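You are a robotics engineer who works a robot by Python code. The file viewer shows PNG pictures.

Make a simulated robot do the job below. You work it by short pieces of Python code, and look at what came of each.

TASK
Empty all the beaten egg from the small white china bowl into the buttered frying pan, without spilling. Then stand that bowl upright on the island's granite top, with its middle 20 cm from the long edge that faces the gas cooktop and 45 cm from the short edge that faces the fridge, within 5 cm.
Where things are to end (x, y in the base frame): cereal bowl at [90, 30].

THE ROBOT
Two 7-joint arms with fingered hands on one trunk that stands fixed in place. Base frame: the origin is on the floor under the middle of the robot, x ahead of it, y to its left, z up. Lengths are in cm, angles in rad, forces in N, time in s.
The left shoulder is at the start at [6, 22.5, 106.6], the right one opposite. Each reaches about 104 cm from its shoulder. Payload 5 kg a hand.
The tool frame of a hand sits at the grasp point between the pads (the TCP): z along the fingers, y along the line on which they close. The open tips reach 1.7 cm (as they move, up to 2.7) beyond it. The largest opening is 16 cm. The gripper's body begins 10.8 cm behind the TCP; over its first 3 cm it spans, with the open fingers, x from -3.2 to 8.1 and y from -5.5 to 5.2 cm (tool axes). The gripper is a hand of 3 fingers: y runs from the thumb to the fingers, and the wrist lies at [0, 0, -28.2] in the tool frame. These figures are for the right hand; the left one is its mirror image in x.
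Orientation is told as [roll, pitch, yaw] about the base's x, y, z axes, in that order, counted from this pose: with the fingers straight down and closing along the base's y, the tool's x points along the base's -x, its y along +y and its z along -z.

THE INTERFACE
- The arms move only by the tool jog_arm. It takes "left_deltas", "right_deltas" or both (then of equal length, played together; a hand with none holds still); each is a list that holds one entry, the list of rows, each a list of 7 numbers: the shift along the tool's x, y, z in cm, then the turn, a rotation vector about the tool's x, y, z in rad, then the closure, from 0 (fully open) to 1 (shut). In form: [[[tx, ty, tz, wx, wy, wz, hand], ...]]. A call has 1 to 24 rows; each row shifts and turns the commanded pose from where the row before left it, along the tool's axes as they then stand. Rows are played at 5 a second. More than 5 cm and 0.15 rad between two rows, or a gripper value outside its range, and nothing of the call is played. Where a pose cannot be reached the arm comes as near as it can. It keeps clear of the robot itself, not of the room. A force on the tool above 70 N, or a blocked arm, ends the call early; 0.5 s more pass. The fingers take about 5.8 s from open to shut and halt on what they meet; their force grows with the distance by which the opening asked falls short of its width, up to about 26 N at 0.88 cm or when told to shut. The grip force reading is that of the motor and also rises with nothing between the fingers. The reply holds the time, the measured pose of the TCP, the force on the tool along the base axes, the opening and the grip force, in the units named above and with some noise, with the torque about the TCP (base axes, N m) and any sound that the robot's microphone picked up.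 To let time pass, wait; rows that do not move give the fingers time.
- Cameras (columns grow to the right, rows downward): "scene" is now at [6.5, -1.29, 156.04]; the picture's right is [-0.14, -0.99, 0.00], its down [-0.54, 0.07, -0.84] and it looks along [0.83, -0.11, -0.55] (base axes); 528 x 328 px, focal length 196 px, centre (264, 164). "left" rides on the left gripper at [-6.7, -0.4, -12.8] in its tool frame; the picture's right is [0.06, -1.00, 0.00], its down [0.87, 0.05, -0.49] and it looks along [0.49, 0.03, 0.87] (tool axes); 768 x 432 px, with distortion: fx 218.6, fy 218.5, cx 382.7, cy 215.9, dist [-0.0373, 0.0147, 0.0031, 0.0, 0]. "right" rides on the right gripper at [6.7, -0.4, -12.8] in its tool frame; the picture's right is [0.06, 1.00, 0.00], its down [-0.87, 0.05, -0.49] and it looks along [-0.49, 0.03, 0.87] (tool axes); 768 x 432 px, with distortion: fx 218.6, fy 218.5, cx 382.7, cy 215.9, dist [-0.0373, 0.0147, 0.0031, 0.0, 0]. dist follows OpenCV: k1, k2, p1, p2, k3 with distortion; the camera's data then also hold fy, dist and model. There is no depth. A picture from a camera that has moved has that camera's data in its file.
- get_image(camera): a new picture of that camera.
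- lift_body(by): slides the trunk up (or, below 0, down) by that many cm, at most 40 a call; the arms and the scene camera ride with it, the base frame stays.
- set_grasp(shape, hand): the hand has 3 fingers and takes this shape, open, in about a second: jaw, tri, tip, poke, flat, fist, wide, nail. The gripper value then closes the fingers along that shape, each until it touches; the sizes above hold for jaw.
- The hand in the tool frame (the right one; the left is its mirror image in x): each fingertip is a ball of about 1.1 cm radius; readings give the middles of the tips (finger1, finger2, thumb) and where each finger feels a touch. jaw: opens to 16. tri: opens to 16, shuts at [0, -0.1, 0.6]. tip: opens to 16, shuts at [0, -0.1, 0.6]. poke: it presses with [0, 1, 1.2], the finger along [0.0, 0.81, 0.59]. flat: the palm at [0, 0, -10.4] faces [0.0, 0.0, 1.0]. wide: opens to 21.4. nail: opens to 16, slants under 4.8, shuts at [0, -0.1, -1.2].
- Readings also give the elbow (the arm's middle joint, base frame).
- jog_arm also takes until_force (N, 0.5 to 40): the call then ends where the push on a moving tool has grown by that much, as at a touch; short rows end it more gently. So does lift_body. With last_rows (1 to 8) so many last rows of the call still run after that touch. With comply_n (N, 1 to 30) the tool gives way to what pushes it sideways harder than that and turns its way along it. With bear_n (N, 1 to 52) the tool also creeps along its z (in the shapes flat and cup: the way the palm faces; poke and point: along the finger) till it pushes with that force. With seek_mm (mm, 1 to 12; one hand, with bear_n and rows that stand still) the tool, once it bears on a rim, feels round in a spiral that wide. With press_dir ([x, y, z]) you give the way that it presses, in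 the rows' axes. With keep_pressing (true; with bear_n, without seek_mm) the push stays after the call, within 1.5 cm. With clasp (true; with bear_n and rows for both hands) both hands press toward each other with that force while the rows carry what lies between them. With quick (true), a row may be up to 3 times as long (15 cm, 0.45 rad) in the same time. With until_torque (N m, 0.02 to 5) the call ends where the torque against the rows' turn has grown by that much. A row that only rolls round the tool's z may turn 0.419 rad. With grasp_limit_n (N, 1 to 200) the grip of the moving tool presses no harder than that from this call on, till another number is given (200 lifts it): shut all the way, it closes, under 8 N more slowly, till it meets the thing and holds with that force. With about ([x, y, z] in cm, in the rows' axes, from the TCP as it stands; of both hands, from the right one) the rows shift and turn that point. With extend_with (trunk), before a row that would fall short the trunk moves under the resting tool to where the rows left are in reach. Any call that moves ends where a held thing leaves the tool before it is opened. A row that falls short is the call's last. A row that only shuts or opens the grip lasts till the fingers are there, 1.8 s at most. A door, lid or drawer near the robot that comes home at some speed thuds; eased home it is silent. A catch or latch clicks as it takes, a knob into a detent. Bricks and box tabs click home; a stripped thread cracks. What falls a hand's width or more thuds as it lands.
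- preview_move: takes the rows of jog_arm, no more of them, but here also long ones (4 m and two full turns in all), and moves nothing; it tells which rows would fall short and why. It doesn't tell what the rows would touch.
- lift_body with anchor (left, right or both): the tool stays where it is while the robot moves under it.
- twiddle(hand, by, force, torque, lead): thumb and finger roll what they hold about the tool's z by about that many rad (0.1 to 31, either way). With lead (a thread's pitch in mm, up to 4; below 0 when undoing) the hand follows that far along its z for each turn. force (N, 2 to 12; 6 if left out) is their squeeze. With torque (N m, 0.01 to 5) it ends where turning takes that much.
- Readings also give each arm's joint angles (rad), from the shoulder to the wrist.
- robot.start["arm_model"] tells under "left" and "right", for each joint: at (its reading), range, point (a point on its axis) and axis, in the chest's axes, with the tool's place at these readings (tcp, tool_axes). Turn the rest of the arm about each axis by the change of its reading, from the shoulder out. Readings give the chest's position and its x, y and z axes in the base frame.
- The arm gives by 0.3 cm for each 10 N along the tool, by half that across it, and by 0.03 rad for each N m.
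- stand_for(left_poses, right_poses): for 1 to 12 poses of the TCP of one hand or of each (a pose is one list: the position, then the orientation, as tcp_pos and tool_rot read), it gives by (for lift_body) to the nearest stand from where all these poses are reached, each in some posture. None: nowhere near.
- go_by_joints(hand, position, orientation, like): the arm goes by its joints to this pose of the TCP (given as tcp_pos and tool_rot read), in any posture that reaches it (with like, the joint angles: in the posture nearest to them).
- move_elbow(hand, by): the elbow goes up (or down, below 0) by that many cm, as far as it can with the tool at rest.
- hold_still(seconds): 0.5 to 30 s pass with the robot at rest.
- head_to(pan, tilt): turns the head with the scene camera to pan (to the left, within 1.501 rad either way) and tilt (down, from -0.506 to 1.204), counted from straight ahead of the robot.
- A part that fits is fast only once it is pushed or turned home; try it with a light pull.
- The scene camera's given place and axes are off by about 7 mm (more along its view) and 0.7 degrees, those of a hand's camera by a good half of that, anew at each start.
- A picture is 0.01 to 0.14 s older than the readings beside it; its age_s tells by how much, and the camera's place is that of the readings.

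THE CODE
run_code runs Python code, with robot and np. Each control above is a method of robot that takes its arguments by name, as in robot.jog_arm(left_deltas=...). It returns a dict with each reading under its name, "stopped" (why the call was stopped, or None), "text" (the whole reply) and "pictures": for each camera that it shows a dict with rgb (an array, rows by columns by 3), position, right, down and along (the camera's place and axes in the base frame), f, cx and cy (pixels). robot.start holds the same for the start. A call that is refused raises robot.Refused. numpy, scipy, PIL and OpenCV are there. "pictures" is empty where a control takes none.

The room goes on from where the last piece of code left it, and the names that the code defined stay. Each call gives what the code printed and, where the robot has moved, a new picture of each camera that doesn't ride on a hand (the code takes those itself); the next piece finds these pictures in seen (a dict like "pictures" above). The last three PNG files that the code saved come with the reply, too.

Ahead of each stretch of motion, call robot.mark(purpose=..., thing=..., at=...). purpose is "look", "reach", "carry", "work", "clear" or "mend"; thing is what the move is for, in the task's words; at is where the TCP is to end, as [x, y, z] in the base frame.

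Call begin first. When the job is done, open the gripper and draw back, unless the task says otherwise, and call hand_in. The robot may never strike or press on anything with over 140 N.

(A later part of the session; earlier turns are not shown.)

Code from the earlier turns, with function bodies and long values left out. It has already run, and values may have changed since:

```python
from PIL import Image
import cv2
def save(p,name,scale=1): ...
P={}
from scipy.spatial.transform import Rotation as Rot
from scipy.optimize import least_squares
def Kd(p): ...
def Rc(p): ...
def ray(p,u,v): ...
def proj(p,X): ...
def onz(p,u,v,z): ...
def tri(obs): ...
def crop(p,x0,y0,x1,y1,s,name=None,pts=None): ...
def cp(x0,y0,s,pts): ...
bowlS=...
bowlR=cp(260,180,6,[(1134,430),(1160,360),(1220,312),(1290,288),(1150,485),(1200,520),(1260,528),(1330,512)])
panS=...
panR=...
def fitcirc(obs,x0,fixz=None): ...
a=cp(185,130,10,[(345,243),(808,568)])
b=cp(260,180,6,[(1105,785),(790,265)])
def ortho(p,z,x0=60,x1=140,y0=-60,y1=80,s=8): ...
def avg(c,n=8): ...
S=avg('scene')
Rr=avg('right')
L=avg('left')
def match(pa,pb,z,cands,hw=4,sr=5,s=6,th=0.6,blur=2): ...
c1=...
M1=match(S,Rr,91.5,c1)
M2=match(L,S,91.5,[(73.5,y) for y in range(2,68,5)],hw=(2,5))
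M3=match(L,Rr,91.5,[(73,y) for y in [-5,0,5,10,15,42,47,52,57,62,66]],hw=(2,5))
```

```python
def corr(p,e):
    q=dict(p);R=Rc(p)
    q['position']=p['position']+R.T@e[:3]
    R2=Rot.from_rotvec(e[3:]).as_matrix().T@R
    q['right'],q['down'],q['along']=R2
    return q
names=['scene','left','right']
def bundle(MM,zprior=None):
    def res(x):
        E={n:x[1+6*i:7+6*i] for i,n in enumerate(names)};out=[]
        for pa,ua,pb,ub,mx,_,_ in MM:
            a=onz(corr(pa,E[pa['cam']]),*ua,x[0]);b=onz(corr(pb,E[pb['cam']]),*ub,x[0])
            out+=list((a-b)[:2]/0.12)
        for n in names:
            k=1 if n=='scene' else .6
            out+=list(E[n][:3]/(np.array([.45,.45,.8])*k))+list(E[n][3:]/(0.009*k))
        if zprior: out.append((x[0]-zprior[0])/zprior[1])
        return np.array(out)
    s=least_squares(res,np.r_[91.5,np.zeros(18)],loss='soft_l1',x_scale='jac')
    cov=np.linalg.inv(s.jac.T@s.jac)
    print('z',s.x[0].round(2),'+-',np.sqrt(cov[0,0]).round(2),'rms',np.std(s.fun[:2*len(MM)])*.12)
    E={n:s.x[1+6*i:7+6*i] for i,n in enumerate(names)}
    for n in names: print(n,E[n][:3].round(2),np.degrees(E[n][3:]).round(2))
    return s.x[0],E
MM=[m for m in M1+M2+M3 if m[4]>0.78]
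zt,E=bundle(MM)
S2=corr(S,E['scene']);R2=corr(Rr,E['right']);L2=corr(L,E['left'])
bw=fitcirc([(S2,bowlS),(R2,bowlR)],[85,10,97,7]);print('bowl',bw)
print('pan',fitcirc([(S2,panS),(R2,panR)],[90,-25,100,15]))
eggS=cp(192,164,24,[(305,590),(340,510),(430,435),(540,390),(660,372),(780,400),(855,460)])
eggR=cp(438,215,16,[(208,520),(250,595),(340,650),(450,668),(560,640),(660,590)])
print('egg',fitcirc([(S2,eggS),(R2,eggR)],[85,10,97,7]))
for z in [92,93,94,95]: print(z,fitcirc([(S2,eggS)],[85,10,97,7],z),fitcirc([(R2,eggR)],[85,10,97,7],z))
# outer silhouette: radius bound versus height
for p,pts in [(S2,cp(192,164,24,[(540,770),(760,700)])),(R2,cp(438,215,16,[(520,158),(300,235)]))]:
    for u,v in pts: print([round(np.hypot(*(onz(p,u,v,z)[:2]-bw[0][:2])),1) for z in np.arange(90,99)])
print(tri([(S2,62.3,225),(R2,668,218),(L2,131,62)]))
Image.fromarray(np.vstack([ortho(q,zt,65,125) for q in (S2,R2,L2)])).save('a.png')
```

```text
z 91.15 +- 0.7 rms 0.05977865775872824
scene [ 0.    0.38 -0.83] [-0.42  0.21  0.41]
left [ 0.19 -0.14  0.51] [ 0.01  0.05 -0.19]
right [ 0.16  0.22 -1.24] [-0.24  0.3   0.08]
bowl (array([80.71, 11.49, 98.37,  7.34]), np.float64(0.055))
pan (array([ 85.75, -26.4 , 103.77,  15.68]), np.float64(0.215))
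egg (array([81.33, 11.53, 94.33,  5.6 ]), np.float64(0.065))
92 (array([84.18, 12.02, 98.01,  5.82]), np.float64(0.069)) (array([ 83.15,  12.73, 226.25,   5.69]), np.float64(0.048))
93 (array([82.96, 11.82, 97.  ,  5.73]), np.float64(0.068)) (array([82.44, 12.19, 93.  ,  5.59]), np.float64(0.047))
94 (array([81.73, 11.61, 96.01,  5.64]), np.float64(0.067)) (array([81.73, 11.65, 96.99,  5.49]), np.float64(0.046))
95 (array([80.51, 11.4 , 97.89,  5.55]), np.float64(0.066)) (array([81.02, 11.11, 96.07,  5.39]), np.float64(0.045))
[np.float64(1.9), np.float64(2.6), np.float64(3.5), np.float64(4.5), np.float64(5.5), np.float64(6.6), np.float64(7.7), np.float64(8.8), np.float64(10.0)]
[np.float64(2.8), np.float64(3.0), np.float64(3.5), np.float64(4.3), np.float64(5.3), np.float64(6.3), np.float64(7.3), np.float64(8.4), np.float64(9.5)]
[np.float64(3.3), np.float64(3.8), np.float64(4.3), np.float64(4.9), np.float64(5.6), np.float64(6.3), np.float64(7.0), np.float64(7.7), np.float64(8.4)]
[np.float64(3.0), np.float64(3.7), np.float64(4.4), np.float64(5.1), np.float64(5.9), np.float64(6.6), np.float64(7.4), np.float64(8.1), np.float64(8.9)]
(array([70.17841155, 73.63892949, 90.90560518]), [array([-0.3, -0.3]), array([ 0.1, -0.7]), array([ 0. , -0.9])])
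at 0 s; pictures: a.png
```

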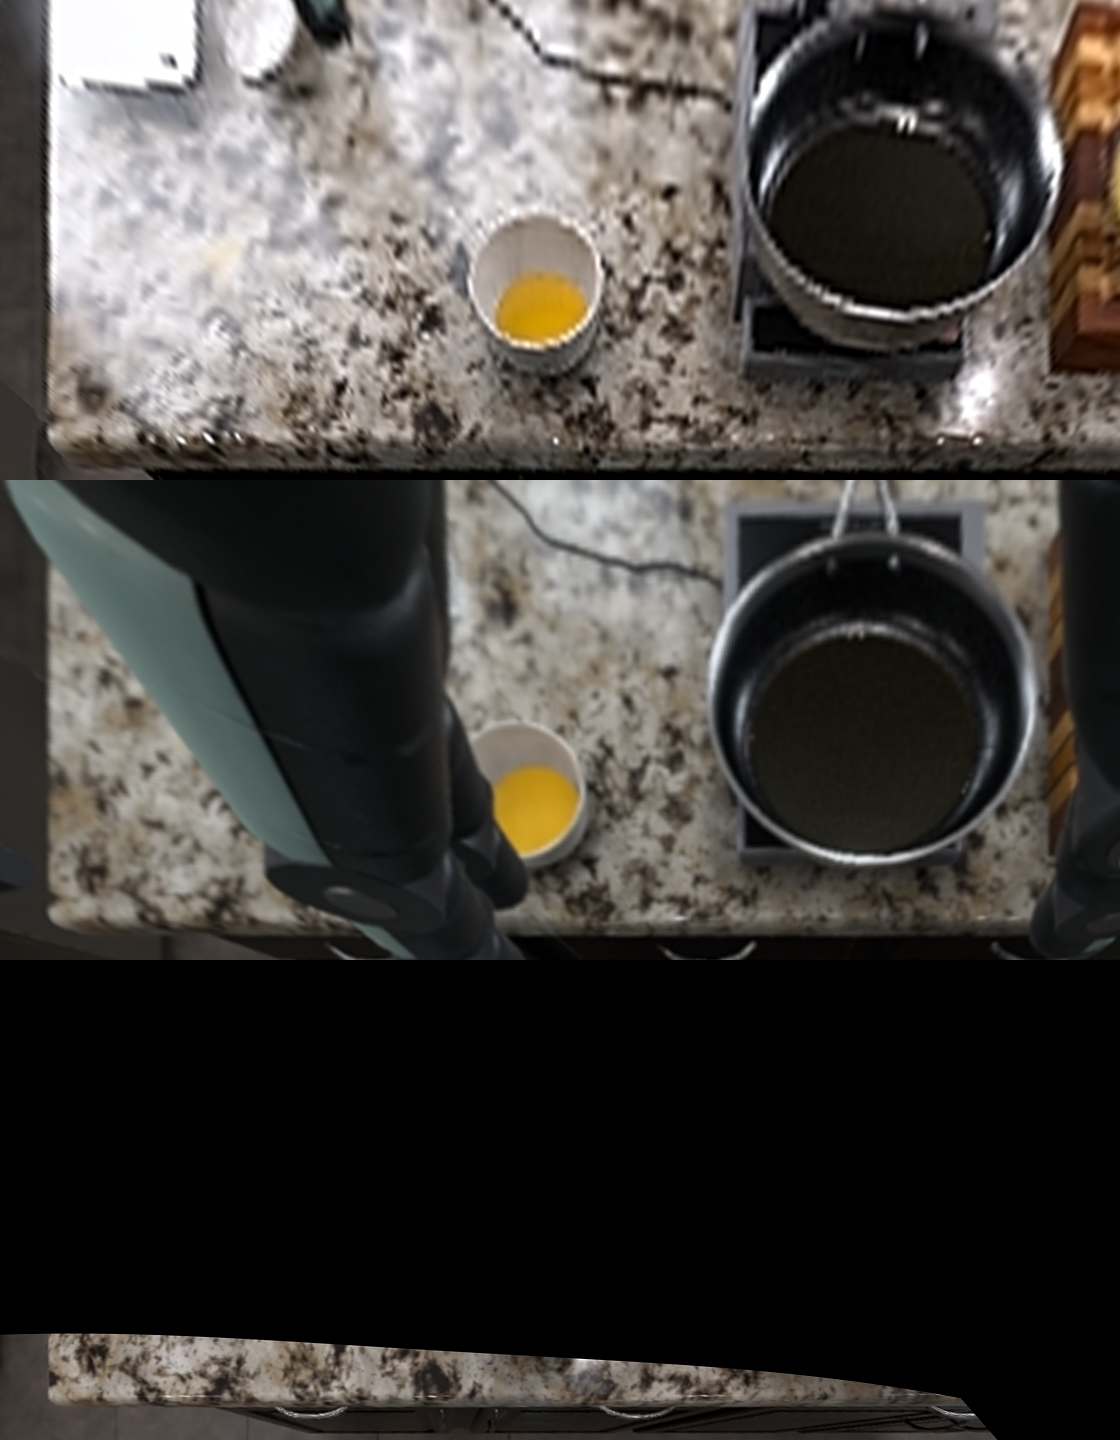

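```python
def onx(p,u,v,x):
    o,w=ray(p,u,v); return o+w*(x-o[0])/w[0]
crop(S,80,85,195,175,12,'a.png');crop(S,255,70,355,155,12,'b.png')
R0=np.diag([-1.,1,-1])
def rpy2R(r): return Rot.from_euler('xyz',r).as_matrix()@R0
def R2rpy(R): return Rot.from_matrix(R@R0.T).as_euler('xyz')
rad=np.radians
def Rg(p,yaw): return rpy2R([0,-(np.pi/2-rad(p)),rad(yaw)])
AM=robot.start['arm_model']
def fk(q,h='left',chest=np.array([0,0.1,106.5])):
    m=AM[h];R=np.eye(3);t=np.zeros(3);pts=[];axs=[]
    for i in range(7):
        a=np.array(m['axis'][i]);a=a/np.linalg.norm(a);p=np.array(m['point'][i])
        pts.append(R@p+t+chest);axs.append(R@a)
        Ri=Rot.from_rotvec(a*(q[i]-m['at'][i])).as_matrix()
        t=t+R@(p-Ri@p);R=R@Ri
    return R@np.array(m['tcp'])+t+chest,R@np.array(m['tool_axes']).T,np.array(pts),np.array(axs)
def ik(q,pos,R,h='left',chest=np.array([0,0.1,106.5]),n=40):
    q=np.array(q,float);rg=np.array(AM[h]['range'])
    for _ in range(n):
        p,Rq,pts,axs=fk(q,h,chest)
        e=np.r_[(pos-p)/30,Rot.from_matrix(R@Rq.T).as_rotvec()]
        if np.linalg.norm(e)<1e-4:break
        J=np.vstack([np.cross(axs,p-pts).T/30,axs.T])
        dq=J.T@np.linalg.solve(J@J.T+1e-3*np.eye(6),e)
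        dq*=min(1,.2/np.abs(dq).max())
        q=np.clip(q+dq,rg[:,0],rg[:,1])
    return q,np.linalg.norm(e),pts
def interp(A,B,n):
    w=Rot.from_matrix(B[1]@A[1].T).as_rotvec()
    return [(A[0]+(B[0]-A[0])*s,Rot.from_rotvec(w*s).as_matrix()@A[1]) for s in np.arange(1,n+1)/n]
RB=7.5
def pourpose(al,az,lip,p,psi,off=np.array([0.8,0,1.0])):
    # az: azimuth of the tilt axis; pour direction az-90; off: TCP minus rim centre in tool axes
    a=np.array([np.cos(rad(az)),np.sin(rad(az)),0]);d=np.array([np.sin(rad(az)),-np.cos(rad(az)),0])
    T=Rot.from_rotvec(a*rad(al)).as_matrix()
    R=T@Rg(p,az-psi); c=np.array(lip)-T@d*RB
    return c+R@off,R
st=robot.start
cur=(np.array(st['left_tcp_pos']),rpy2R(st['left_tool_rot']))
def sim(keys,q0,cur,dz=0):
    q=q0;A=cur;ch=np.array([0,.1,106.5+dz])
    for nm,B in keys:
        for P_ in interp(A,B,15): q,e,pts=ik(q,*P_,chest=ch)
        print(nm,B[0].round(0),'q',q.round(2),'e %.3f'%e,'elb',pts[3].round(0),'wr',pts[5].round(0),'W %.1f'%np.linalg.norm(pts[5]-pts[1]));A=B
def plan(p,psi,gy,az0,az1,lip):
    c=np.array([81,11.5,98.2]);R=Rg(p,gy);off=np.array([.8,0,1])
    K=[('pre',(c+R@off-R[:,2]*14,R)),('grasp',(c+R@off,R)),('lift',(c+R@off+[0,0,10],R))]
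    for al in [25,40,55,70,85,105]:
        K.append((al,pourpose(al,az0+(az1-az0)*(al-25)/80,lip,p,psi)))
    R=Rg(p,0);K.append(('over',(np.array([85,10,112.]),R)));K.append(('place',(np.array([90,30,98.2])+R@off,R)))
    return K
for dz in [0,12]:
    print(dz);sim(plan(30,45,-10,-15,-55,[82,-22,107.5]),st['left_joint angles'],(cur[0]+[0,0,dz],cur[1]),dz)
qq=np.array(st['left_joint angles']);
for v in [0.035,.2,.4,.6,.9]:
    qq[3]=v;pts=fk(qq)[2];print(v,np.linalg.norm(pts[5]-pts[1]))
```

```text
0
pre [ 70.  14. 104.] q [ 0.69  0.65  1.15  2.2  -2.54  0.98  3.  ] e 0.000 elb [ 28.  46. 131.] wr [ 45.  18. 118.] W 41.4
grasp [81. 11. 97.] q [ 0.5   0.95  0.96  1.84 -2.63  0.93  2.89] e 0.000 elb [ 37.  43. 122.] wr [ 57.  16. 111.] W 52.1
lift [ 81.  11. 107.] q [ 0.47  0.79  1.02  1.77 -2.32  0.88  2.72] e 0.000 elb [ 34.  42. 128.] wr [ 57.  16. 121.] W 53.9
25 [ 84. -15. 109.] q [-0.11  1.16  1.02  0.84 -1.47  1.12  0.85] e 0.000 elb [ 43.  21. 122.] wr [ 70.  -2. 130.] W 72.1
40 [ 85. -16. 111.] q [-0.33  1.23  0.91  0.47 -1.52  1.36  0.41] e 0.000 elb [ 42.  12. 122.] wr [ 70.  -6. 133.] W 75.2
55 [ 85. -18. 113.] q [-0.55  1.32  0.55  0.12 -1.33  1.47  0.02] e 0.025 elb [ 39.   7. 123.] wr [ 68. -10. 135.] W 75.8
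70 [ 84. -19. 114.] q [-0.63  1.32  0.1   0.14 -1.02  1.4  -0.11] e 0.013 elb [ 38.   4. 123.] wr [ 66. -14. 135.] W 75.9
85 [ 84. -21. 115.] q [-0.68  1.12  0.03  0.63 -1.12  1.07  0.08] e 0.000 elb [ 35.   5. 128.] wr [ 62. -18. 133.] W 74.2
105 [ 82. -23. 115.] q [-0.81  1.   -0.16  1.07 -1.4   0.71  0.44] e 0.000 elb [ 31.   5. 133.] wr [ 57. -19. 128.] W 69.0
over [ 85.  10. 112.] q [-0.55  0.63 -0.33  1.56 -1.63  0.36  3.  ] e 0.025 elb [ 29.  21. 139.] wr [ 61.  10. 126.] W 59.4
place [90. 30. 97.] q [ 0.47  0.85  0.61  1.5  -2.37  0.5   3.  ] e 0.000 elb [ 36.  43. 125.] wr [ 66.  30. 111.] W 60.7
12
pre [ 70.  14. 104.] q [ 0.71  0.96  1.04  2.25 -2.86  1.2   3.  ] e 0.108 elb [ 34.  48. 132.] wr [ 45.  18. 118.] W 39.7
grasp [81. 11. 97.] q [ 0.54  1.17  0.87  1.83 -2.86  0.99  3.  ] e 0.107 elb [ 40.  43. 125.] wr [ 57.  16. 111.] W 52.4
lift [ 81.  11. 107.] q [ 0.5   0.97  0.93  1.84 -2.69  0.93  2.94] e 0.000 elb [ 38.  43. 133.] wr [ 57.  16. 121.] W 52.0
25 [ 84. -15. 109.] q [-0.02  1.21  0.87  1.05 -1.41  0.82  1.05] e 0.000 elb [ 44.  23. 131.] wr [ 70.  -2. 130.] W 69.2
40 [ 85. -16. 111.] q [-0.17  1.22  0.79  0.86 -1.44  1.02  0.73] e 0.000 elb [ 44.  18. 132.] wr [ 70.  -6. 133.] W 71.9
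55 [ 85. -18. 113.] q [-0.3   1.24  0.7   0.75 -1.52  1.12  0.51] e 0.000 elb [ 42.  13. 133.] wr [ 69. -11. 135.] W 73.1
70 [ 84. -19. 114.] q [-0.39  1.23  0.61  0.79 -1.63  1.11  0.43] e 0.000 elb [ 41.  10. 134.] wr [ 66. -15. 135.] W 72.7
85 [ 84. -21. 115.] q [-0.44  1.18  0.5   0.95 -1.79  1.04  0.49] e 0.000 elb [ 40.  10. 136.] wr [ 62. -18. 133.] W 70.8
105 [ 82. -23. 115.] q [-0.51  1.11  0.34  1.22 -2.16  0.95  0.75] e 0.000 elb [ 38.   9. 139.] wr [ 57. -19. 128.] W 66.3
over [ 85.  10. 112.] q [ 0.32  0.97  0.9   1.67 -2.56  1.11  2.86] e 0.000 elb [ 40.  37. 135.] wr [ 61.  10. 126.] W 56.6
place [90. 30. 97.] q [ 0.66  1.17  0.87  1.48 -2.74  0.69  2.91] e 0.000 elb [ 38.  47. 124.] wr [ 66.  30. 111.] W 61.0
0.035 75.6303077458518
0.2 75.90638260779626
0.4 75.55162995047014
0.6 74.44507614237487
0.9 71.40216999196174
at 0 s; pictures: a.png, b.png
```

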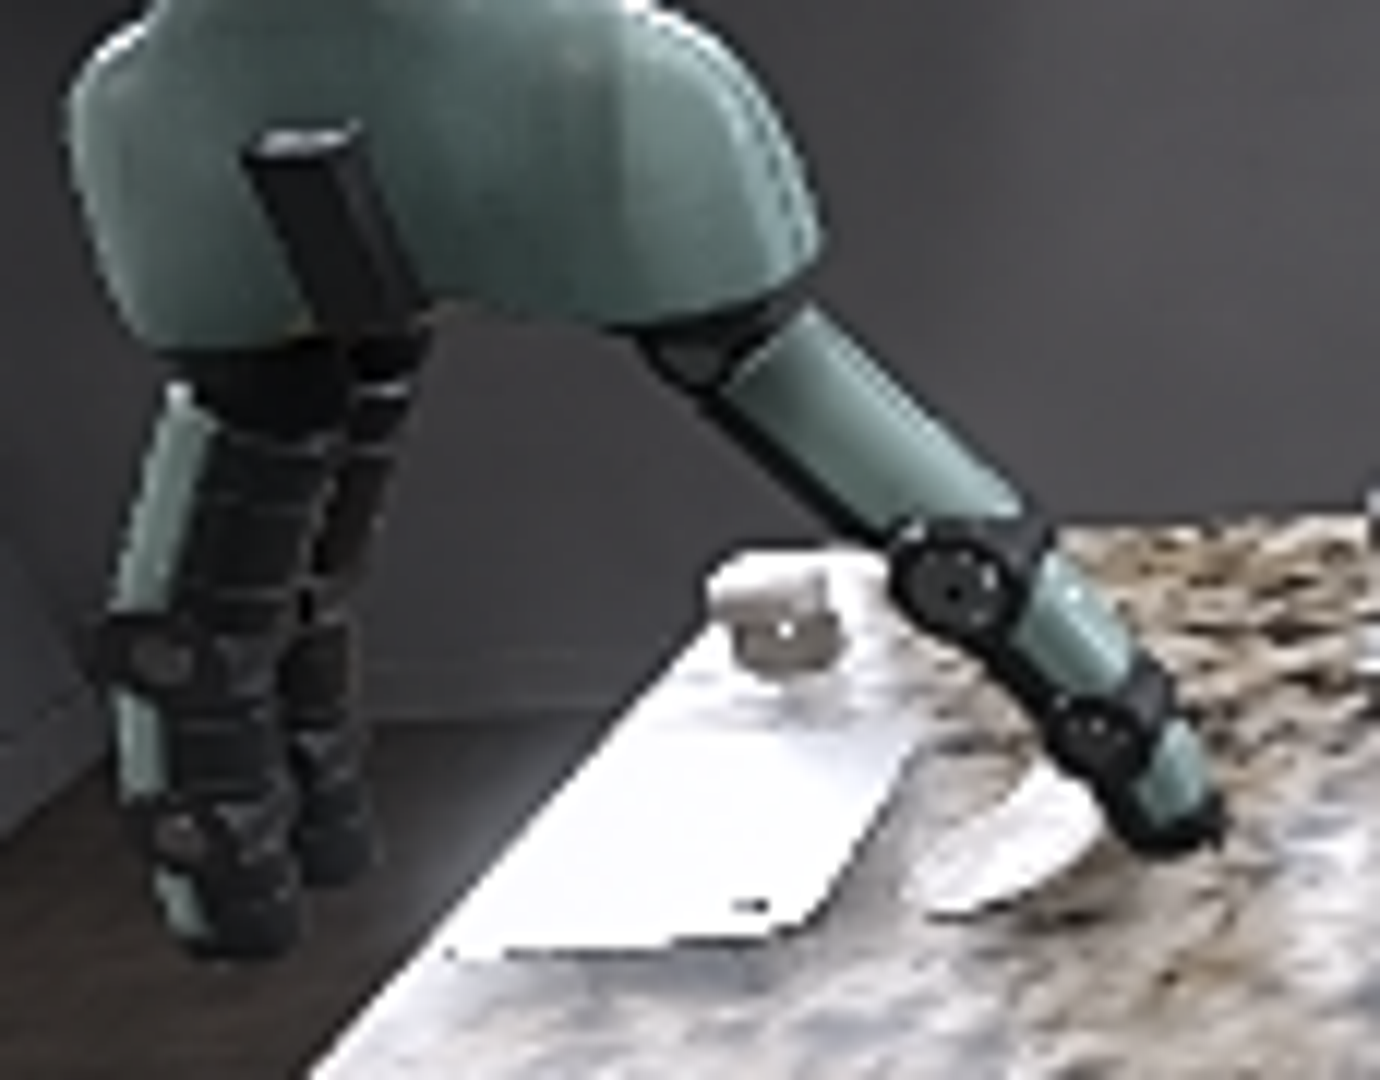

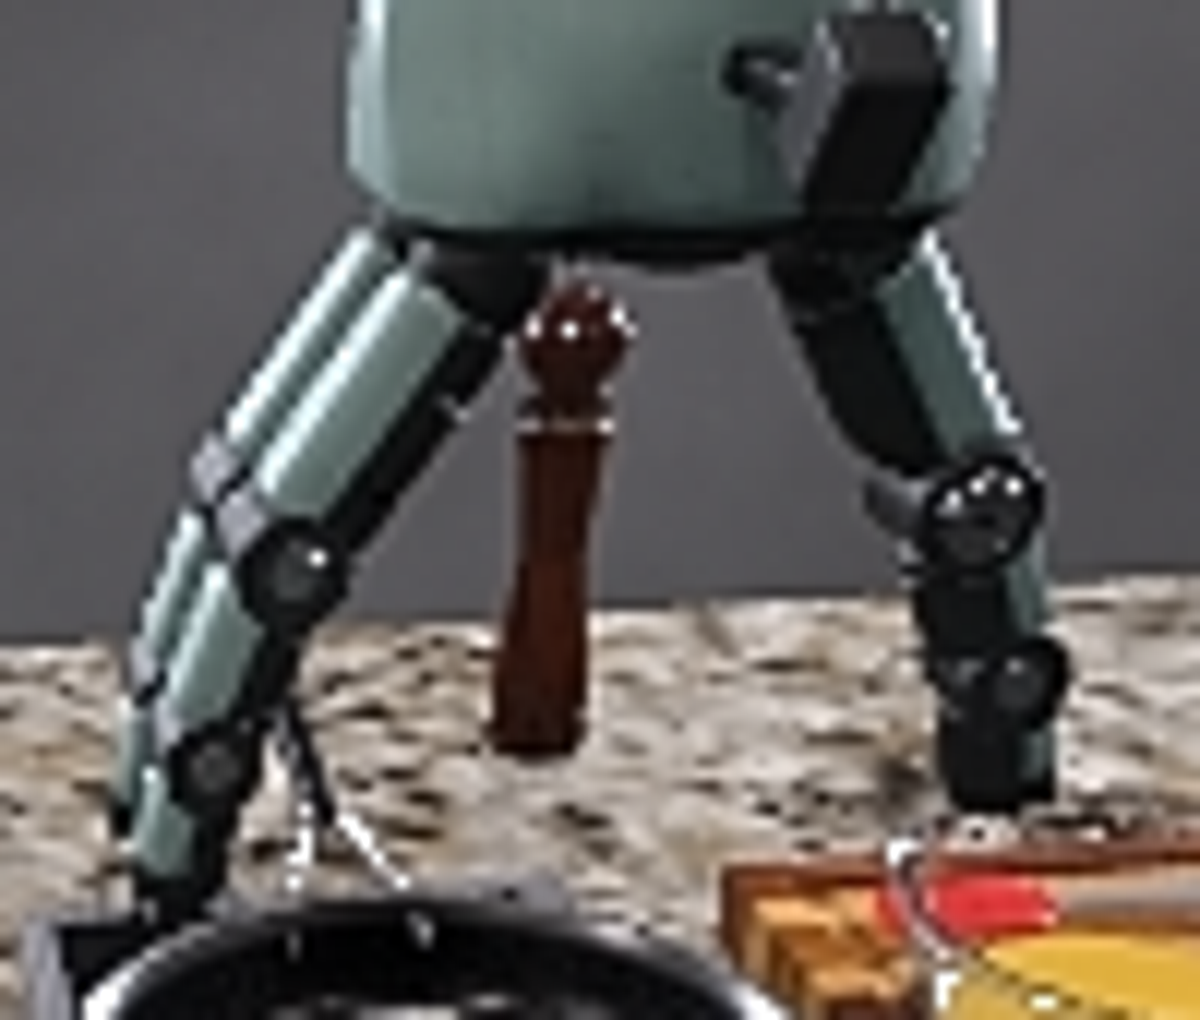

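```python
for nm,pts,x,t in [('Lthumb',cp(80,85,12,[(705,360),(955,585),(1095,738),(1160,810)]),54.66-1.2,st['left_tcp_pos']),('Rf',cp(255,70,12,[(480,275),(292,572),(210,770),(175,890)]),50.29-2.7,st['right_tcp_pos']),('Rt',cp(255,70,12,[(870,260),(988,515),(1025,682),(1010,770)]),50.29-1.2,st['right_tcp_pos'])]:
    print(nm,[((onx(S2,u,v,x)-t)[1:]*[1,-1]).round(1) for u,v in pts])
rg=np.array(AM['left']['range'])
def sim2(keys,q0,cur,dz=0):
    q=np.array(q0);A=cur;ch=np.array([0,.1,106.5+dz]);Q=[];Ee=[]
    for nm,B in keys:
        for P_ in interp(A,B,8):
            q,e,pts=ik(q,*P_,chest=ch,n=15);Q.append(q);Ee.append(e)
        A=B
    Q=np.array(Q);return Q,max(Ee)
for p in [30,38,45]:
  for gy in [-30,-10,10]:
    Q,e=sim2(plan(p,42,gy,-15,-55,[81,-21,107])[:-2],st['left_joint angles'],(cur[0]+[0,0,10],cur[1]),10)
    print(p,gy,'e %.3f'%e,Q.min(0)[3:].round(2),Q.max(0)[3:].round(2),Q[15].round(2))
```

```text
Lthumb [array([ -3.6, -10.4]), array([-6.7, -5.5]), array([-8.5, -1.8]), array([-9.4,  0.1])]
Rf [array([  3.8, -11. ]), array([ 7. , -5.7]), array([ 8.5, -1.8]), array([9.2, 0.8])]
Rt [array([ -4.2, -10.6]), array([-7.6, -5.6]), array([-9.2, -1.9]), array([-9.3,  0.2])]
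30 -30 e 0.000 [ 0.92 -0.98 -0.36  0.37] [ 2.1  -0.    1.98  1.34] [ 0.4   0.92  0.5   1.75 -0.07 -0.33  0.87]
30 -10 e 0.286 [ 0.92 -2.86  0.23  0.6 ] [ 2.25 -0.78  1.98  3.  ] [ 0.53  1.12  0.88  1.84 -2.86  0.97  3.  ]
30 10 e 0.401 [ 0.92 -2.86  0.69  0.58] [ 2.14 -0.92  1.99  3.  ] [ 0.34  1.17  0.82  1.77 -2.86  1.44  3.  ]
38 -30 e 0.000 [ 0.79 -1.26 -0.15  0.48] [ 2.01 -0.1   2.03  1.31] [ 0.21  0.85  0.28  1.69 -0.11 -0.14  0.99]
38 -10 e 0.127 [ 0.79 -2.57  0.36  0.6 ] [ 2.14 -0.77  2.03  3.  ] [ 0.43  1.03  0.79  1.77 -2.57  0.85  2.92]
38 10 e 0.312 [ 0.79 -2.68  0.7   0.58] [ 2.04 -0.91  2.04  3.  ] [ 0.32  1.13  0.84  1.71 -2.68  1.34  2.95]
45 -30 e 0.000 [ 0.61 -1.56  0.05  0.48] [ 1.9  -0.25  2.07  1.28] [ 0.08  0.83  0.15  1.62 -0.25  0.05  1.13]
45 -10 e 0.000 [ 0.61 -2.09 -0.35  0.55] [ 2.01 -0.77  2.07  3.  ] [-0.67  1.02 -0.82  1.69 -0.96 -0.34  2.89]
45 10 e 0.272 [ 0.61 -2.41  0.64  0.56] [ 1.93 -0.91  2.07  3.  ] [ 0.18  1.01  0.64  1.64 -2.31  1.11  2.98]
at 0 s; pictures: none, as the robot has not moved
```

```python
def rows_of(A,poses,g):
    rows=[];gs=np.broadcast_to(g,(len(poses),))
    for B,gg in zip(poses,gs):
        rows.append([float(v) for v in np.r_[A[1].T@(B[0]-A[0]),Rot.from_matrix(A[1].T@B[1]).as_rotvec(),gg]]);A=B
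    return rows
off=np.array([.7,0,-.8])
def plan(p,psi,gy,az0,az1,lip):
    c=np.array([81,11.5,98.2]);R=Rg(p,gy)
    K1=[('pre',(c+R@off-R[:,2]*16,R)),('grasp',(c+R@off,R))]
    K=[('lift',(c+R@off+[0,0,12],R))]
    for al in [20,40,55,70,85,105]:
        K.append((al,pourpose(al,az0+(az1-az0)*(al-20)/85,np.array(lip)+[0,0,np.interp(al,[20,70],[3.5,0])],p,psi,off)))
    R=Rg(p,-50);K.append(('back',(np.array([83,-10,114.]),R)))
    R=Rg(p,-25);K.append(('over',(np.array([88,22,108.]),R)));K.append(('place',(np.array([90,30,98.2])+R@off,R)))
    return K1,K
for p,psi in [(38,43),(42,42)]:
    K1,K=plan(p,psi,-40,-5,-60,[81,-22.5,106.5])
    sim(K1,st['left_joint angles'],cur,0)
    Q,e=sim2(K1,st['left_joint angles'],cur,0)
    sim(K,Q[-1],K[0][1],12)
    r=robot.preview_move(left_deltas=[rows_of(cur,[k[1] for k in K1+K],0)]);print(r['text'])
    r=robot.stand_for(left_poses=[[float(v) for v in np.r_[k[1][0],R2rpy(k[1][1])]] for k in K]);print(r['text'])
```

```text
pre [ 71.  20. 108.] q [0.36 0.32 0.32 1.82 0.44 0.5  0.09] e 0.000 elb [ 21.  40. 140.] wr [ 54.  35. 125.] W 52.5
grasp [80. 12. 98.] q [0.2  0.67 0.28 1.61 0.44 0.29 0.17] e 0.000 elb [ 34.  37. 132.] wr [ 63.  26. 115.] W 58.0
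lift [ 80.  12. 110.] q [0.2  0.67 0.28 1.61 0.44 0.29 0.17] e 0.000 elb [ 34.  37. 144.] wr [ 63.  26. 127.] W 58.0
20 [ 81. -15. 113.] q [-0.72  1.   -0.47  1.16  0.16  0.58  0.69] e 0.000 elb [ 34.   8. 144.] wr [ 65.  -5. 134.] W 67.4
40 [ 82. -16. 114.] q [-0.77  1.14 -0.56  0.86 -0.09  0.89  0.48] e 0.000 elb [ 35.   4. 140.] wr [ 67. -11. 137.] W 71.8
55 [ 83. -18. 114.] q [-0.82  1.21 -0.62  0.77 -0.23  0.94  0.34] e 0.000 elb [ 34.   1. 138.] wr [ 66. -15. 137.] W 72.9
70 [ 82. -20. 114.] q [-0.92  1.24 -0.68  0.87 -0.32  0.8   0.3 ] e 0.000 elb [ 32.  -1. 138.] wr [ 62. -19. 134.] W 71.8
85 [ 81. -21. 115.] q [-1.06  1.24 -0.79  1.07 -0.41  0.53  0.36] e 0.000 elb [ 28.  -4. 139.] wr [ 58. -20. 131.] W 68.9
105 [ 79. -23. 114.] q [-1.31  1.43 -1.14  1.39 -0.38 -0.01  0.63] e 0.000 elb [ 20. -11. 135.] wr [ 53. -19. 125.] W 63.0
back [ 83. -10. 114.] q [-0.22  0.89  0.14  1.25  0.15  0.45  0.54] e 0.000 elb [ 39.  23. 142.] wr [ 69.   7. 131.] W 65.9
over [ 88.  22. 108.] q [0.21 0.78 0.19 1.4  0.27 0.23 0.5 ] e 0.000 elb [ 36.  37. 141.] wr [ 68.  31. 125.] W 62.9
place [89. 30. 98.] q [0.47 0.96 0.37 1.28 0.22 0.25 0.3 ] e 0.000 elb [ 38.  43. 132.] wr [ 69.  40. 115.] W 65.3
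left hand would fall short: row 6, 7, 8, 9, 10 (row 6: the arm is stretched; short by 1.3 cm and 0.209 rad; another posture of the arm reaches the last pose; with extend_with the robot looks for a place from which the rows are in reach)
left fingertips at the last pose, as now bent (base frame): [[94.1, 38.0, 98.9], [92.4, 38.8, 96.6], [85.4, 21.9, 97.8]]
by: None
pre [ 71.  20. 109.] q [0.27 0.33 0.27 1.75 0.2  0.57 0.31] e 0.000 elb [ 22.  38. 140.] wr [ 55.  33. 128.] W 54.5
grasp [80. 12. 98.] q [0.13 0.67 0.22 1.56 0.2  0.36 0.41] e 0.000 elb [ 34.  35. 133.] wr [ 64.  26. 117.] W 59.2
lift [ 80.  12. 110.] q [0.13 0.67 0.22 1.56 0.2  0.36 0.41] e 0.000 elb [ 34.  35. 145.] wr [ 64.  26. 129.] W 59.2
20 [ 81. -15. 113.] q [-0.69  1.02 -0.4   1.08 -0.1   0.69  0.87] e 0.000 elb [ 35.   8. 143.] wr [ 66.  -7. 135.] W 68.8
40 [ 82. -16. 114.] q [-0.74  1.17 -0.47  0.77 -0.33  1.01  0.59] e 0.000 elb [ 36.   4. 139.] wr [ 67. -13. 137.] W 73.0
55 [ 82. -18. 114.] q [-0.79  1.24 -0.52  0.69 -0.45  1.04  0.45] e 0.000 elb [ 35.   1. 137.] wr [ 65. -17. 137.] W 73.7
70 [ 82. -20. 114.] q [-0.9   1.25 -0.6   0.83 -0.56  0.87  0.44] e 0.000 elb [ 32.  -2. 138.] wr [ 62. -21. 134.] W 72.3
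85 [ 81. -21. 115.] q [-1.05  1.26 -0.73  1.06 -0.66  0.59  0.57] e 0.000 elb [ 28.  -5. 139.] wr [ 58. -22. 130.] W 69.2
105 [ 79. -23. 114.] q [-1.35  1.52 -1.22  1.39 -0.66  0.01  1.03] e 0.000 elb [ 18. -13. 132.] wr [ 52. -20. 123.] W 63.1
back [ 83. -10. 114.] q [-0.22  0.91  0.17  1.17 -0.08  0.55  0.71] e 0.000 elb [ 39.  22. 142.] wr [ 70.   6. 133.] W 67.2
over [ 88.  22. 108.] q [0.16 0.79 0.14 1.34 0.03 0.34 0.72] e 0.000 elb [ 37.  36. 141.] wr [ 69.  31. 127.] W 64.1
place [89. 30. 98.] q [0.41 0.95 0.31 1.23 0.01 0.33 0.51] e 0.000 elb [ 38.  42. 133.] wr [ 70.  39. 117.] W 66.2
left hand would fall short: row 5, 6, 7, 8, 9, 10 (row 5: the arm is stretched; short by 0.8 cm and 0.14 rad; another posture of the arm reaches the last pose; with extend_with the robot looks for a place from which the rows are in reach)
left fingertips at the last pose, as now bent (base frame): [[94.2, 38.0, 98.9], [92.4, 38.8, 96.7], [85.4, 21.9, 97.9]]
by: None
at 0 s; pictures: scene
```

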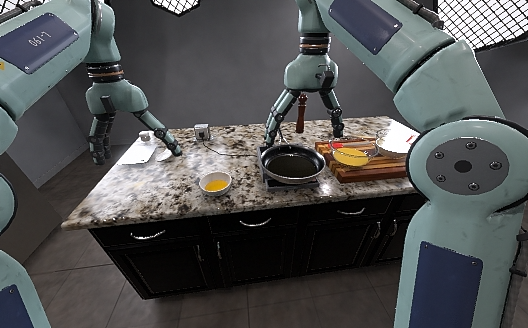

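```python
def pl(P_): return [float(v) for v in np.r_[P_[0],R2rpy(P_[1])]]
def Wd(P_,dz): return np.linalg.norm(P_[0]-P_[1][:,2]*28.2-[6,22.6,106.5+dz])
for p,psi in [(38,43),(32,43)]:
    K1,K=plan(p,psi,-40,-5,-60,[81,-22.5,106.5])
    for k in K:
        r=robot.stand_for(left_poses=[pl(k[1])]);b=r.get('by');print(p,k[0],r['text'],round(Wd(k[1],b if b is not None else 13.6),1))
```

```text
38 lift by: 0.0 61.0
38 20 by: 10.0 67.9
38 40 by: None 71.4
38 55 by: None 72.5
38 70 by: None 71.4
38 85 by: 10.0 69.3
38 105 by: 10.0 63.2
38 back by: 10.0 66.3
38 over by: 10.0 63.1
38 place by: 0.0 65.8
32 lift by: 0.0 59.1
32 20 by: 10.0 65.7
32 40 by: 10.0 70.5
32 55 by: 10.0 71.9
32 70 by: 10.0 71.2
32 85 by: 10.0 68.7
32 105 by: 10.0 63.0
32 back by: 10.0 64.5
32 over by: 10.0 61.4
32 place by: 0.0 64.3
at 0 s; pictures: scene
```

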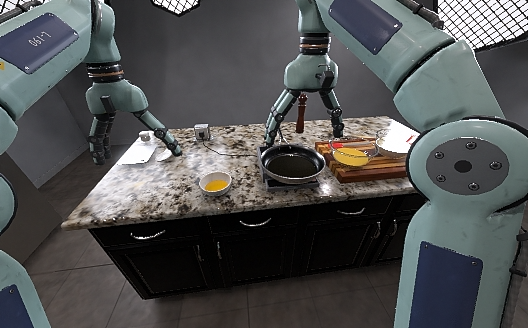

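```python
def ease(n):
    t=np.arange(1,n+1)/n; return t*t*(3-2*t)
def seg(A,B,n):
    w=Rot.from_matrix(B[1]@A[1].T).as_rotvec()
    return [(A[0]+(B[0]-A[0])*s,Rot.from_rotvec(w*s).as_matrix()@A[1]) for s in ease(n)]
def pose(r): return (np.array(r['left_tcp_pos'],float),rpy2R(r['left_tool_rot']))
def show(r): print('\n'.join(l for l in r['text'].split('\n') if not l.startswith('right_')), '\nstopped:',r['stopped'])
PG=33;GY=-42
c=np.array([81,11.5,98.2]);RG=Rg(PG,GY)
pre=(c+RG@off-RG[:,2]*20,RG)
robot.mark(purpose='reach',thing='small white china bowl',at=[float(v) for v in c+RG@off])
r=robot.set_grasp(shape='wide',hand='left');print(r['left_fingertips'],r['left_opening'])
cur=pose(r)
r=robot.jog_arm(left_deltas=[rows_of(cur,seg(cur,pre,15),0)]);show(r);cmd=pre
print(pre[0],R2rpy(pre[1]))
La=avg('left');save(La,'a.png',2)
```

```text
[[-1.45, 11.85, -1.2], [1.51, 11.77, -1.1], [-0.02, -12.03, -1.58]] 21.24
time_s: 4.3
left_tcp_pos: [67.74, 23.43, 109.09]
left_tool_rot: [-0.007, -0.992, -0.726]
left_contact_force: [0.5, 0.4, -0.6]
left_wrist_torque: [0.0, 0.0, -0.02]
left_opening: 21.4
left_gripper_force: 0.1
left_shape: wide
left_fingertips: [[-1.53, 11.95, -1.2], [1.53, 11.9, -1.15], [-0.04, -11.94, -1.59]]
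left_joint angles: [0.328, 0.239, 0.133, 1.897, 0.768, 0.656, -0.37]
left_elbow: [18.58, 39.04, 141.09]
left joints allow a turn about the tool's z of: [4.189, -3.491]
trunk travel left (down, up): [-45.4, 13.6]
chest position: [-0.02, 0.12, 106.48]
chest axes: [[1.0, 0.0, -0.0002], [0.0, 1.0, -0.0001], [0.0002, 0.0001, 1.0]]
head pan, tilt: [-0.136, 0.581] 
stopped: None
[ 67.75300121  23.42765128 108.94142253] [ 0.         -0.99483767 -0.73303829]
at 4 s; pictures: scene, a.png
```

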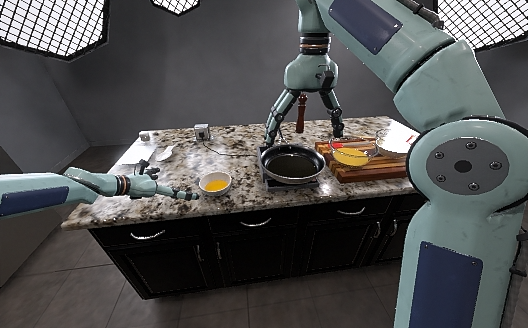

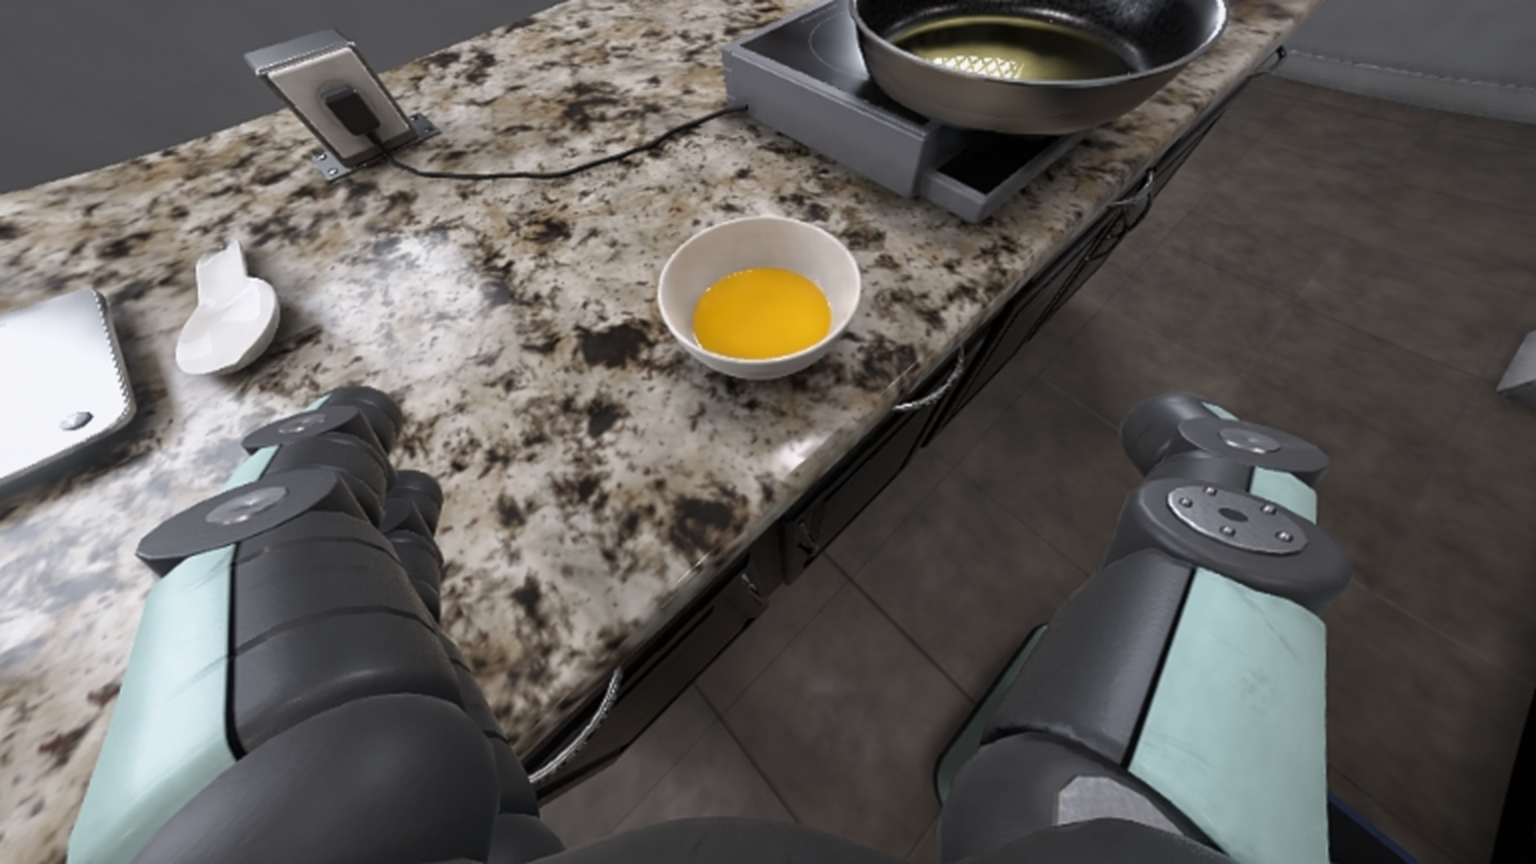

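```python
c2=[(x,y) for x in [75,82,89,96,103] for y in [-5,22,28]]+[(x,y) for x in [96,103,109] for y in [0,6,12,17]]
M4=match(La,S,91.3,c2,hw=3.5);M5=match(La,Rr,91.3,c2,hw=3.5);M6=match(L,La,91.3,[(74,y) for y in [19,22,25,28,31,34,37]],hw=(2,3))
for M in (M4,M5,M6):
    print()
    for m in M: print(m[5][:2].round(1),(m[6]-m[5])[:2].round(2),round(m[4],2))
MM=[m for m in M1+M2+M3+M4+M5+M6 if m[4]>0.8]
zt,E=bundle(MM)
crop(La,320,98,440,198,12,'a.png');crop(La,410,0,630,120,7,'b.png')
```

```text
[75. -5.] [ 1.54 -0.3 ] 0.98
[75. 22.] [ 0.94 -0.48] 0.84
[75. 28.] [ 0.79 -0.56] 0.98
[82. -5.] [ 1.61 -0.34] 0.96
[82. 28.] [ 0.86 -0.44] 0.98
[89. -5.] [ 1.71 -0.18] 0.87
[89. 22.] [ 2.69 -4.03] 0.62
[89. 28.] [ 0.91 -0.34] 0.96
[96. -5.] [ 1.76 -0.09] 0.95
[96. 22.] [ 1.15 -0.06] 0.66
[96. 28.] [ 0.97 -0.17] 0.91
[103.  -5.] [1.94 0.01] 0.97
[103.  22.] [1.27 0.05] 0.93
[103.  28.] [1.04 0.09] 0.9
[96.  0.] [ 1.63 -0.17] 0.85
[103.   0.] [1.86 0.  ] 0.96
[103.   6.] [ 1.68 -0.05] 0.9
[103.  12.] [ 1.53 -0.07] 0.86
[103.  17.] [1.41 0.05] 0.89
[109.   0.] [1.97 0.09] 0.95
[109.   6.] [1.75 0.06] 0.9
[109.  12.] [1.51 0.1 ] 0.83
[109.  17.] [1.39 0.09] 0.92

[75. -5.] [-0.6 -1.2] 0.98
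[82. -5.] [-0.89 -1.27] 0.95
[82. 22.] [1.07 0.16] 0.62
[89. -5.] [-1.07 -1.16] 0.91
[96. -5.] [-1.29 -1.11] 0.86
[96. 22.] [-1.49 -1.83] 0.68
[103.  -5.] [-1.46 -0.91] 0.82
[103.  22.] [-1.96 -2.12] 0.8
[103.  28.] [ 3.64 -2.18] 0.75
[96.  0.] [-1.46 -1.39] 0.85
[103.   0.] [-1.51 -1.3 ] 0.98
[103.   6.] [-1.67 -1.45] 0.96
[103.  12.] [-1.85 -1.77] 0.98
[103.  17.] [-1.88 -1.89] 0.97
[109.   0.] [-1.75 -1.3 ] 0.95
[109.   6.] [-1.87 -1.45] 0.96
[109.  12.] [-1.99 -1.73] 0.9
[109.  17.] [-1.98 -1.9 ] 0.96

[74. 19.] [ 2.52 -1.14] 0.68
[74. 22.] [0.05 0.59] 0.84
[74. 25.] [0.1  0.52] 0.95
[74. 28.] [0.03 0.37] 0.91
[74. 31.] [0.1 0.4] 0.81
[74. 34.] [0.27 0.48] 0.76
[74. 37.] [0.18 0.57] 0.85
z 91.32 +- 0.24 rms 0.05741496438949706
scene [-0.    0.09 -0.61] [-0.46  0.22  0.48]
left [ 0.55 -0.27  0.47] [ 0.2  -0.24 -0.35]
right [ 0.14  0.49 -1.19] [-0.22  0.3   0.17]
at 4 s; pictures: a.png, b.png
```

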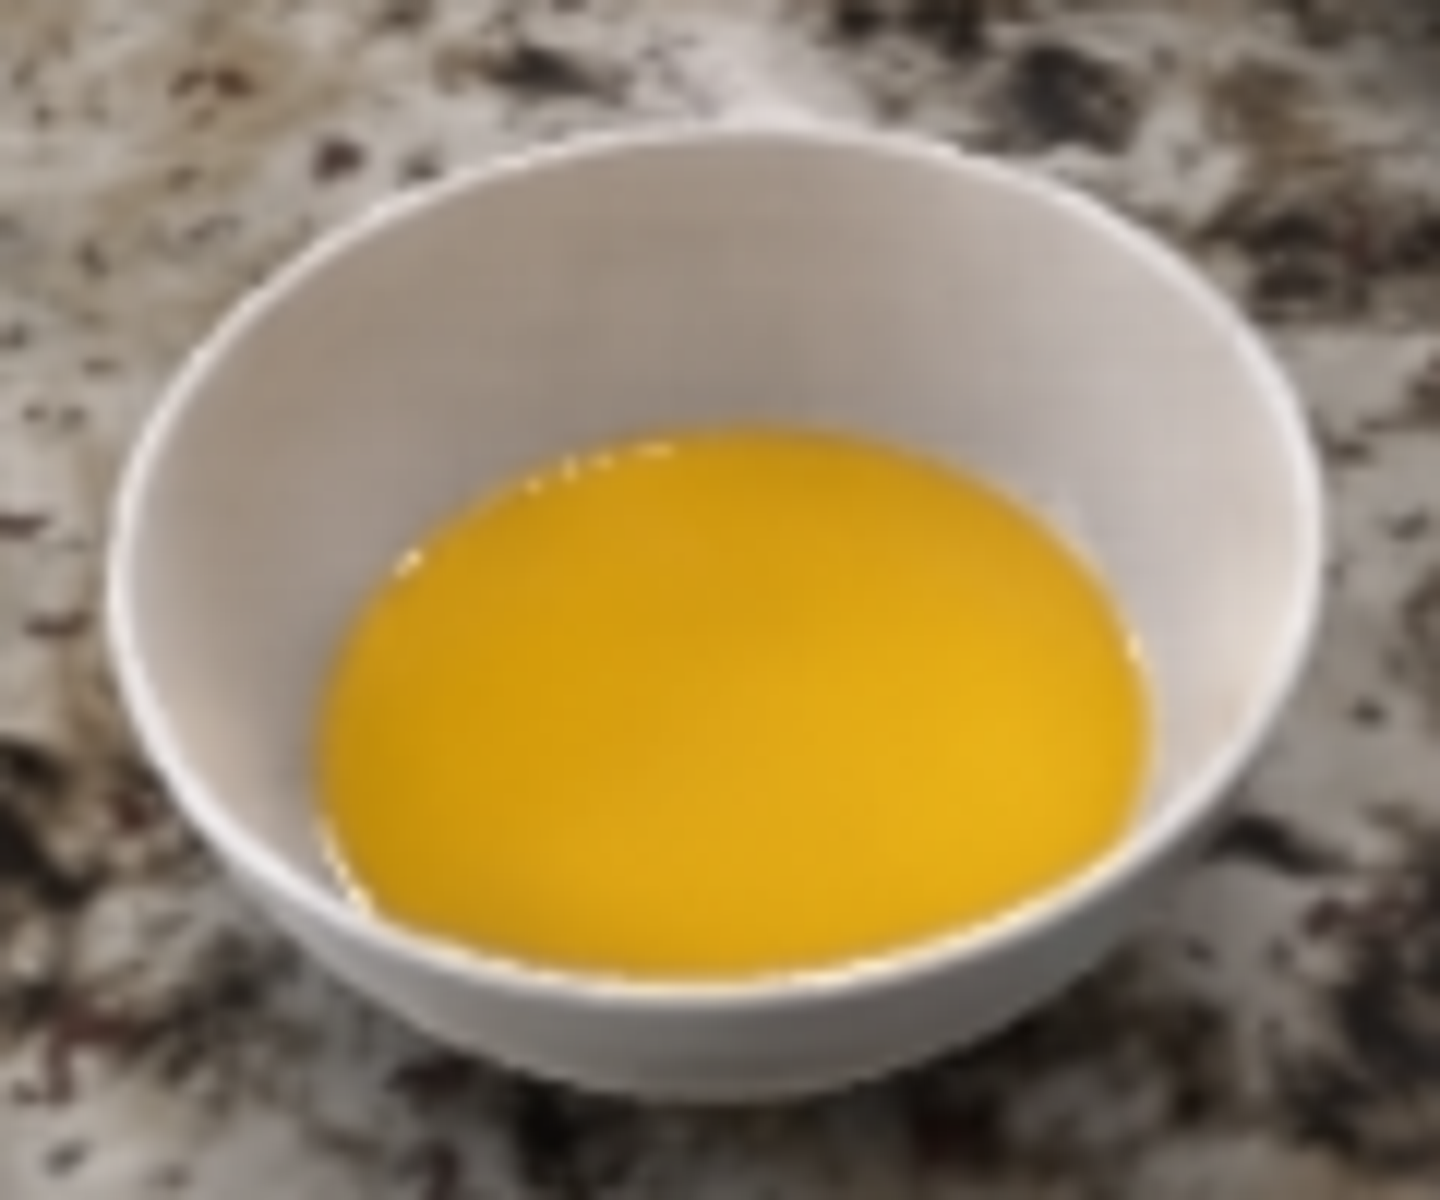

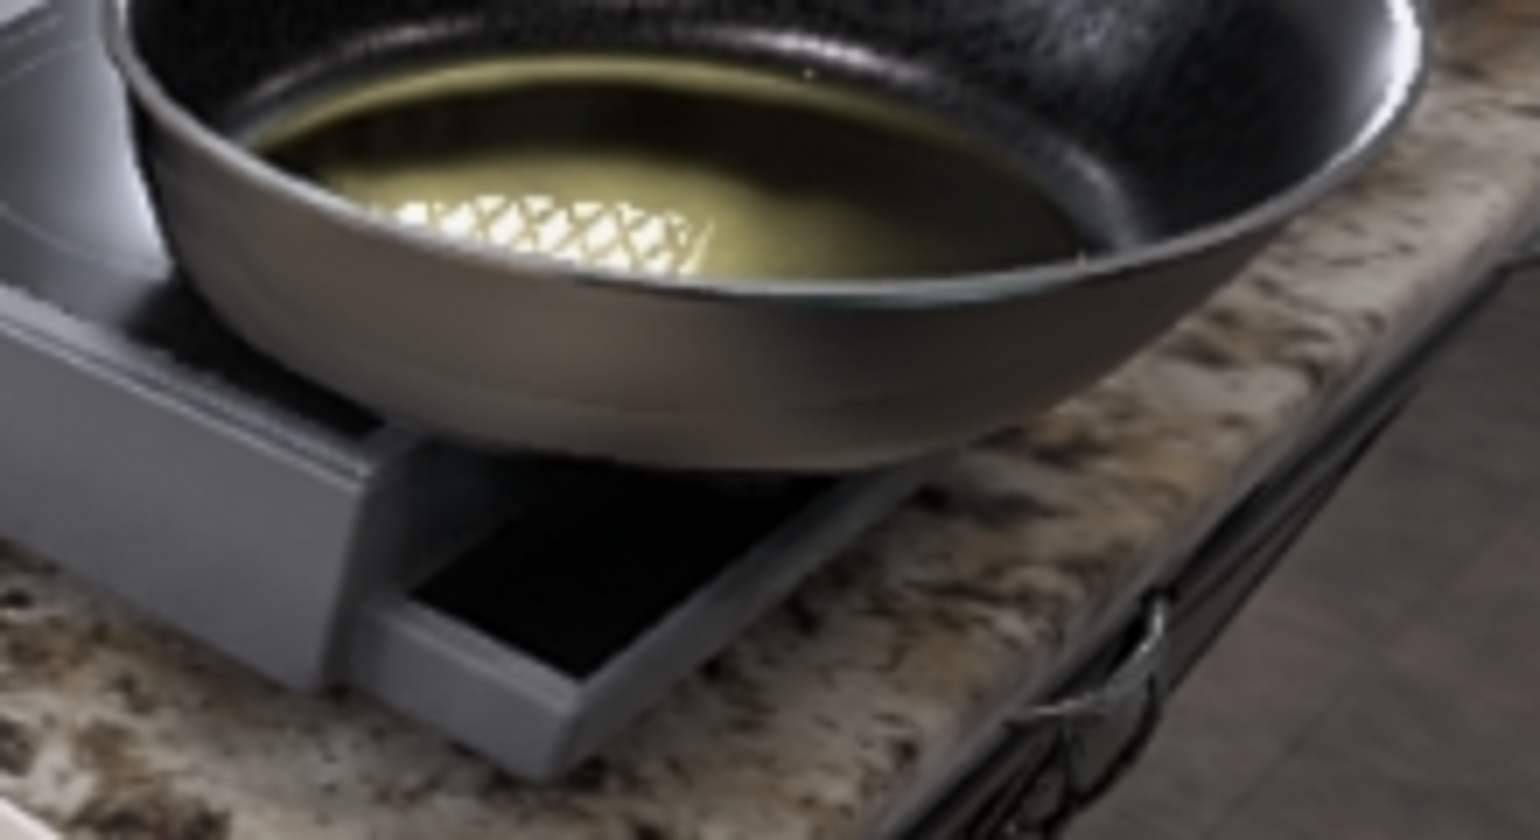

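```python
S2=corr(S,E['scene']);R2=corr(Rr,E['right']);La2=corr(La,E['left'])
bowlA=cp(320,98,12,[(120,590),(170,405),(300,265),(500,165),(740,125),(950,155),(1150,250),(1280,410),(1310,560),(1250,730),(1100,875),(900,965),(690,992),(480,962),(290,885),(165,750)])
panA=cp(410,0,7,[(115,20),(200,130),(350,212),(560,272),(800,295),(1050,282),(1250,222),(1380,130),(1420,40)])
eggA=cp(320,98,12,[(315,760),(370,605),(530,480),(760,425),(970,475),(1100,590),(1152,720),(1135,810)])
bw=fitcirc([(S2,bowlS),(R2,bowlR),(La2,bowlA)],[85,10,97,7]);print('bowl',bw,fitcirc([(La2,bowlA)],[85,10,97,7],bw[0][2]))
print('pan',fitcirc([(S2,panS),(R2,panR),(La2,panA)],[90,-25,100,15]))
print('egg',fitcirc([(S2,eggS),(R2,eggR),(La2,eggA)],[85,10,97,7]))
for u,v in cp(320,98,12,[(720,1103),(480,1065),(340,975),(1000,1025),(1130,910)]): print([round(float(np.hypot(*(onz(La2,u,v,z)[:2]-bw[0][:2]))),1) for z in np.arange(91,99)])
def ballpts(p,X,rr=1.1):
    d=X-p['position'];d/=np.linalg.norm(d);a=np.cross(d,[0,0,1]);a/=np.linalg.norm(a);b=np.cross(d,a)
    return proj(p,[X+rr*(a*np.cos(t)+b*np.sin(t)) for t in np.linspace(0,6.28,60)])
pp=pose(r);tips=[pp[0]+pp[1]@np.array(t) for t in r['left_fingertips']]
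ims=[np.array(crop(q,140,170,640,290,3,None,np.vstack([ballpts(q,t) for t in tips]))) for q in (La,La2)]
pp=pose(st);tips=[pp[0]+pp[1]@np.array(t) for t in st['left_fingertips']]
ims+=[np.array(crop(q,140,160,640,280,3,None,np.vstack([ballpts(q,t) for t in tips]))) for q in (L,corr(L,E['left']))]
Image.fromarray(np.vstack(ims)).save('a.png')
```

```text
bowl (array([81.39, 11.54, 98.16,  7.34]), np.float64(0.092)) (array([81.48, 11.55, 97.25,  7.34]), np.float64(0.036))
pan (array([ 85.63, -26.35, 104.1 ,  15.6 ]), np.float64(0.198))
egg (array([81.49, 11.48, 94.46,  5.64]), np.float64(0.073))
[3.9, 4.6, 5.2, 5.9, 6.6, 7.3, 8.0, 8.7]
[4.9, 5.2, 5.6, 6.1, 6.7, 7.2, 7.8, 8.4]
[6.1, 6.1, 6.1, 6.3, 6.6, 7.0, 7.4, 7.9]
[4.5, 4.9, 5.4, 5.9, 6.5, 7.1, 7.7, 8.4]
[5.6, 5.7, 5.8, 6.0, 6.4, 6.8, 7.3, 7.8]
at 4 s; pictures: a.png
```

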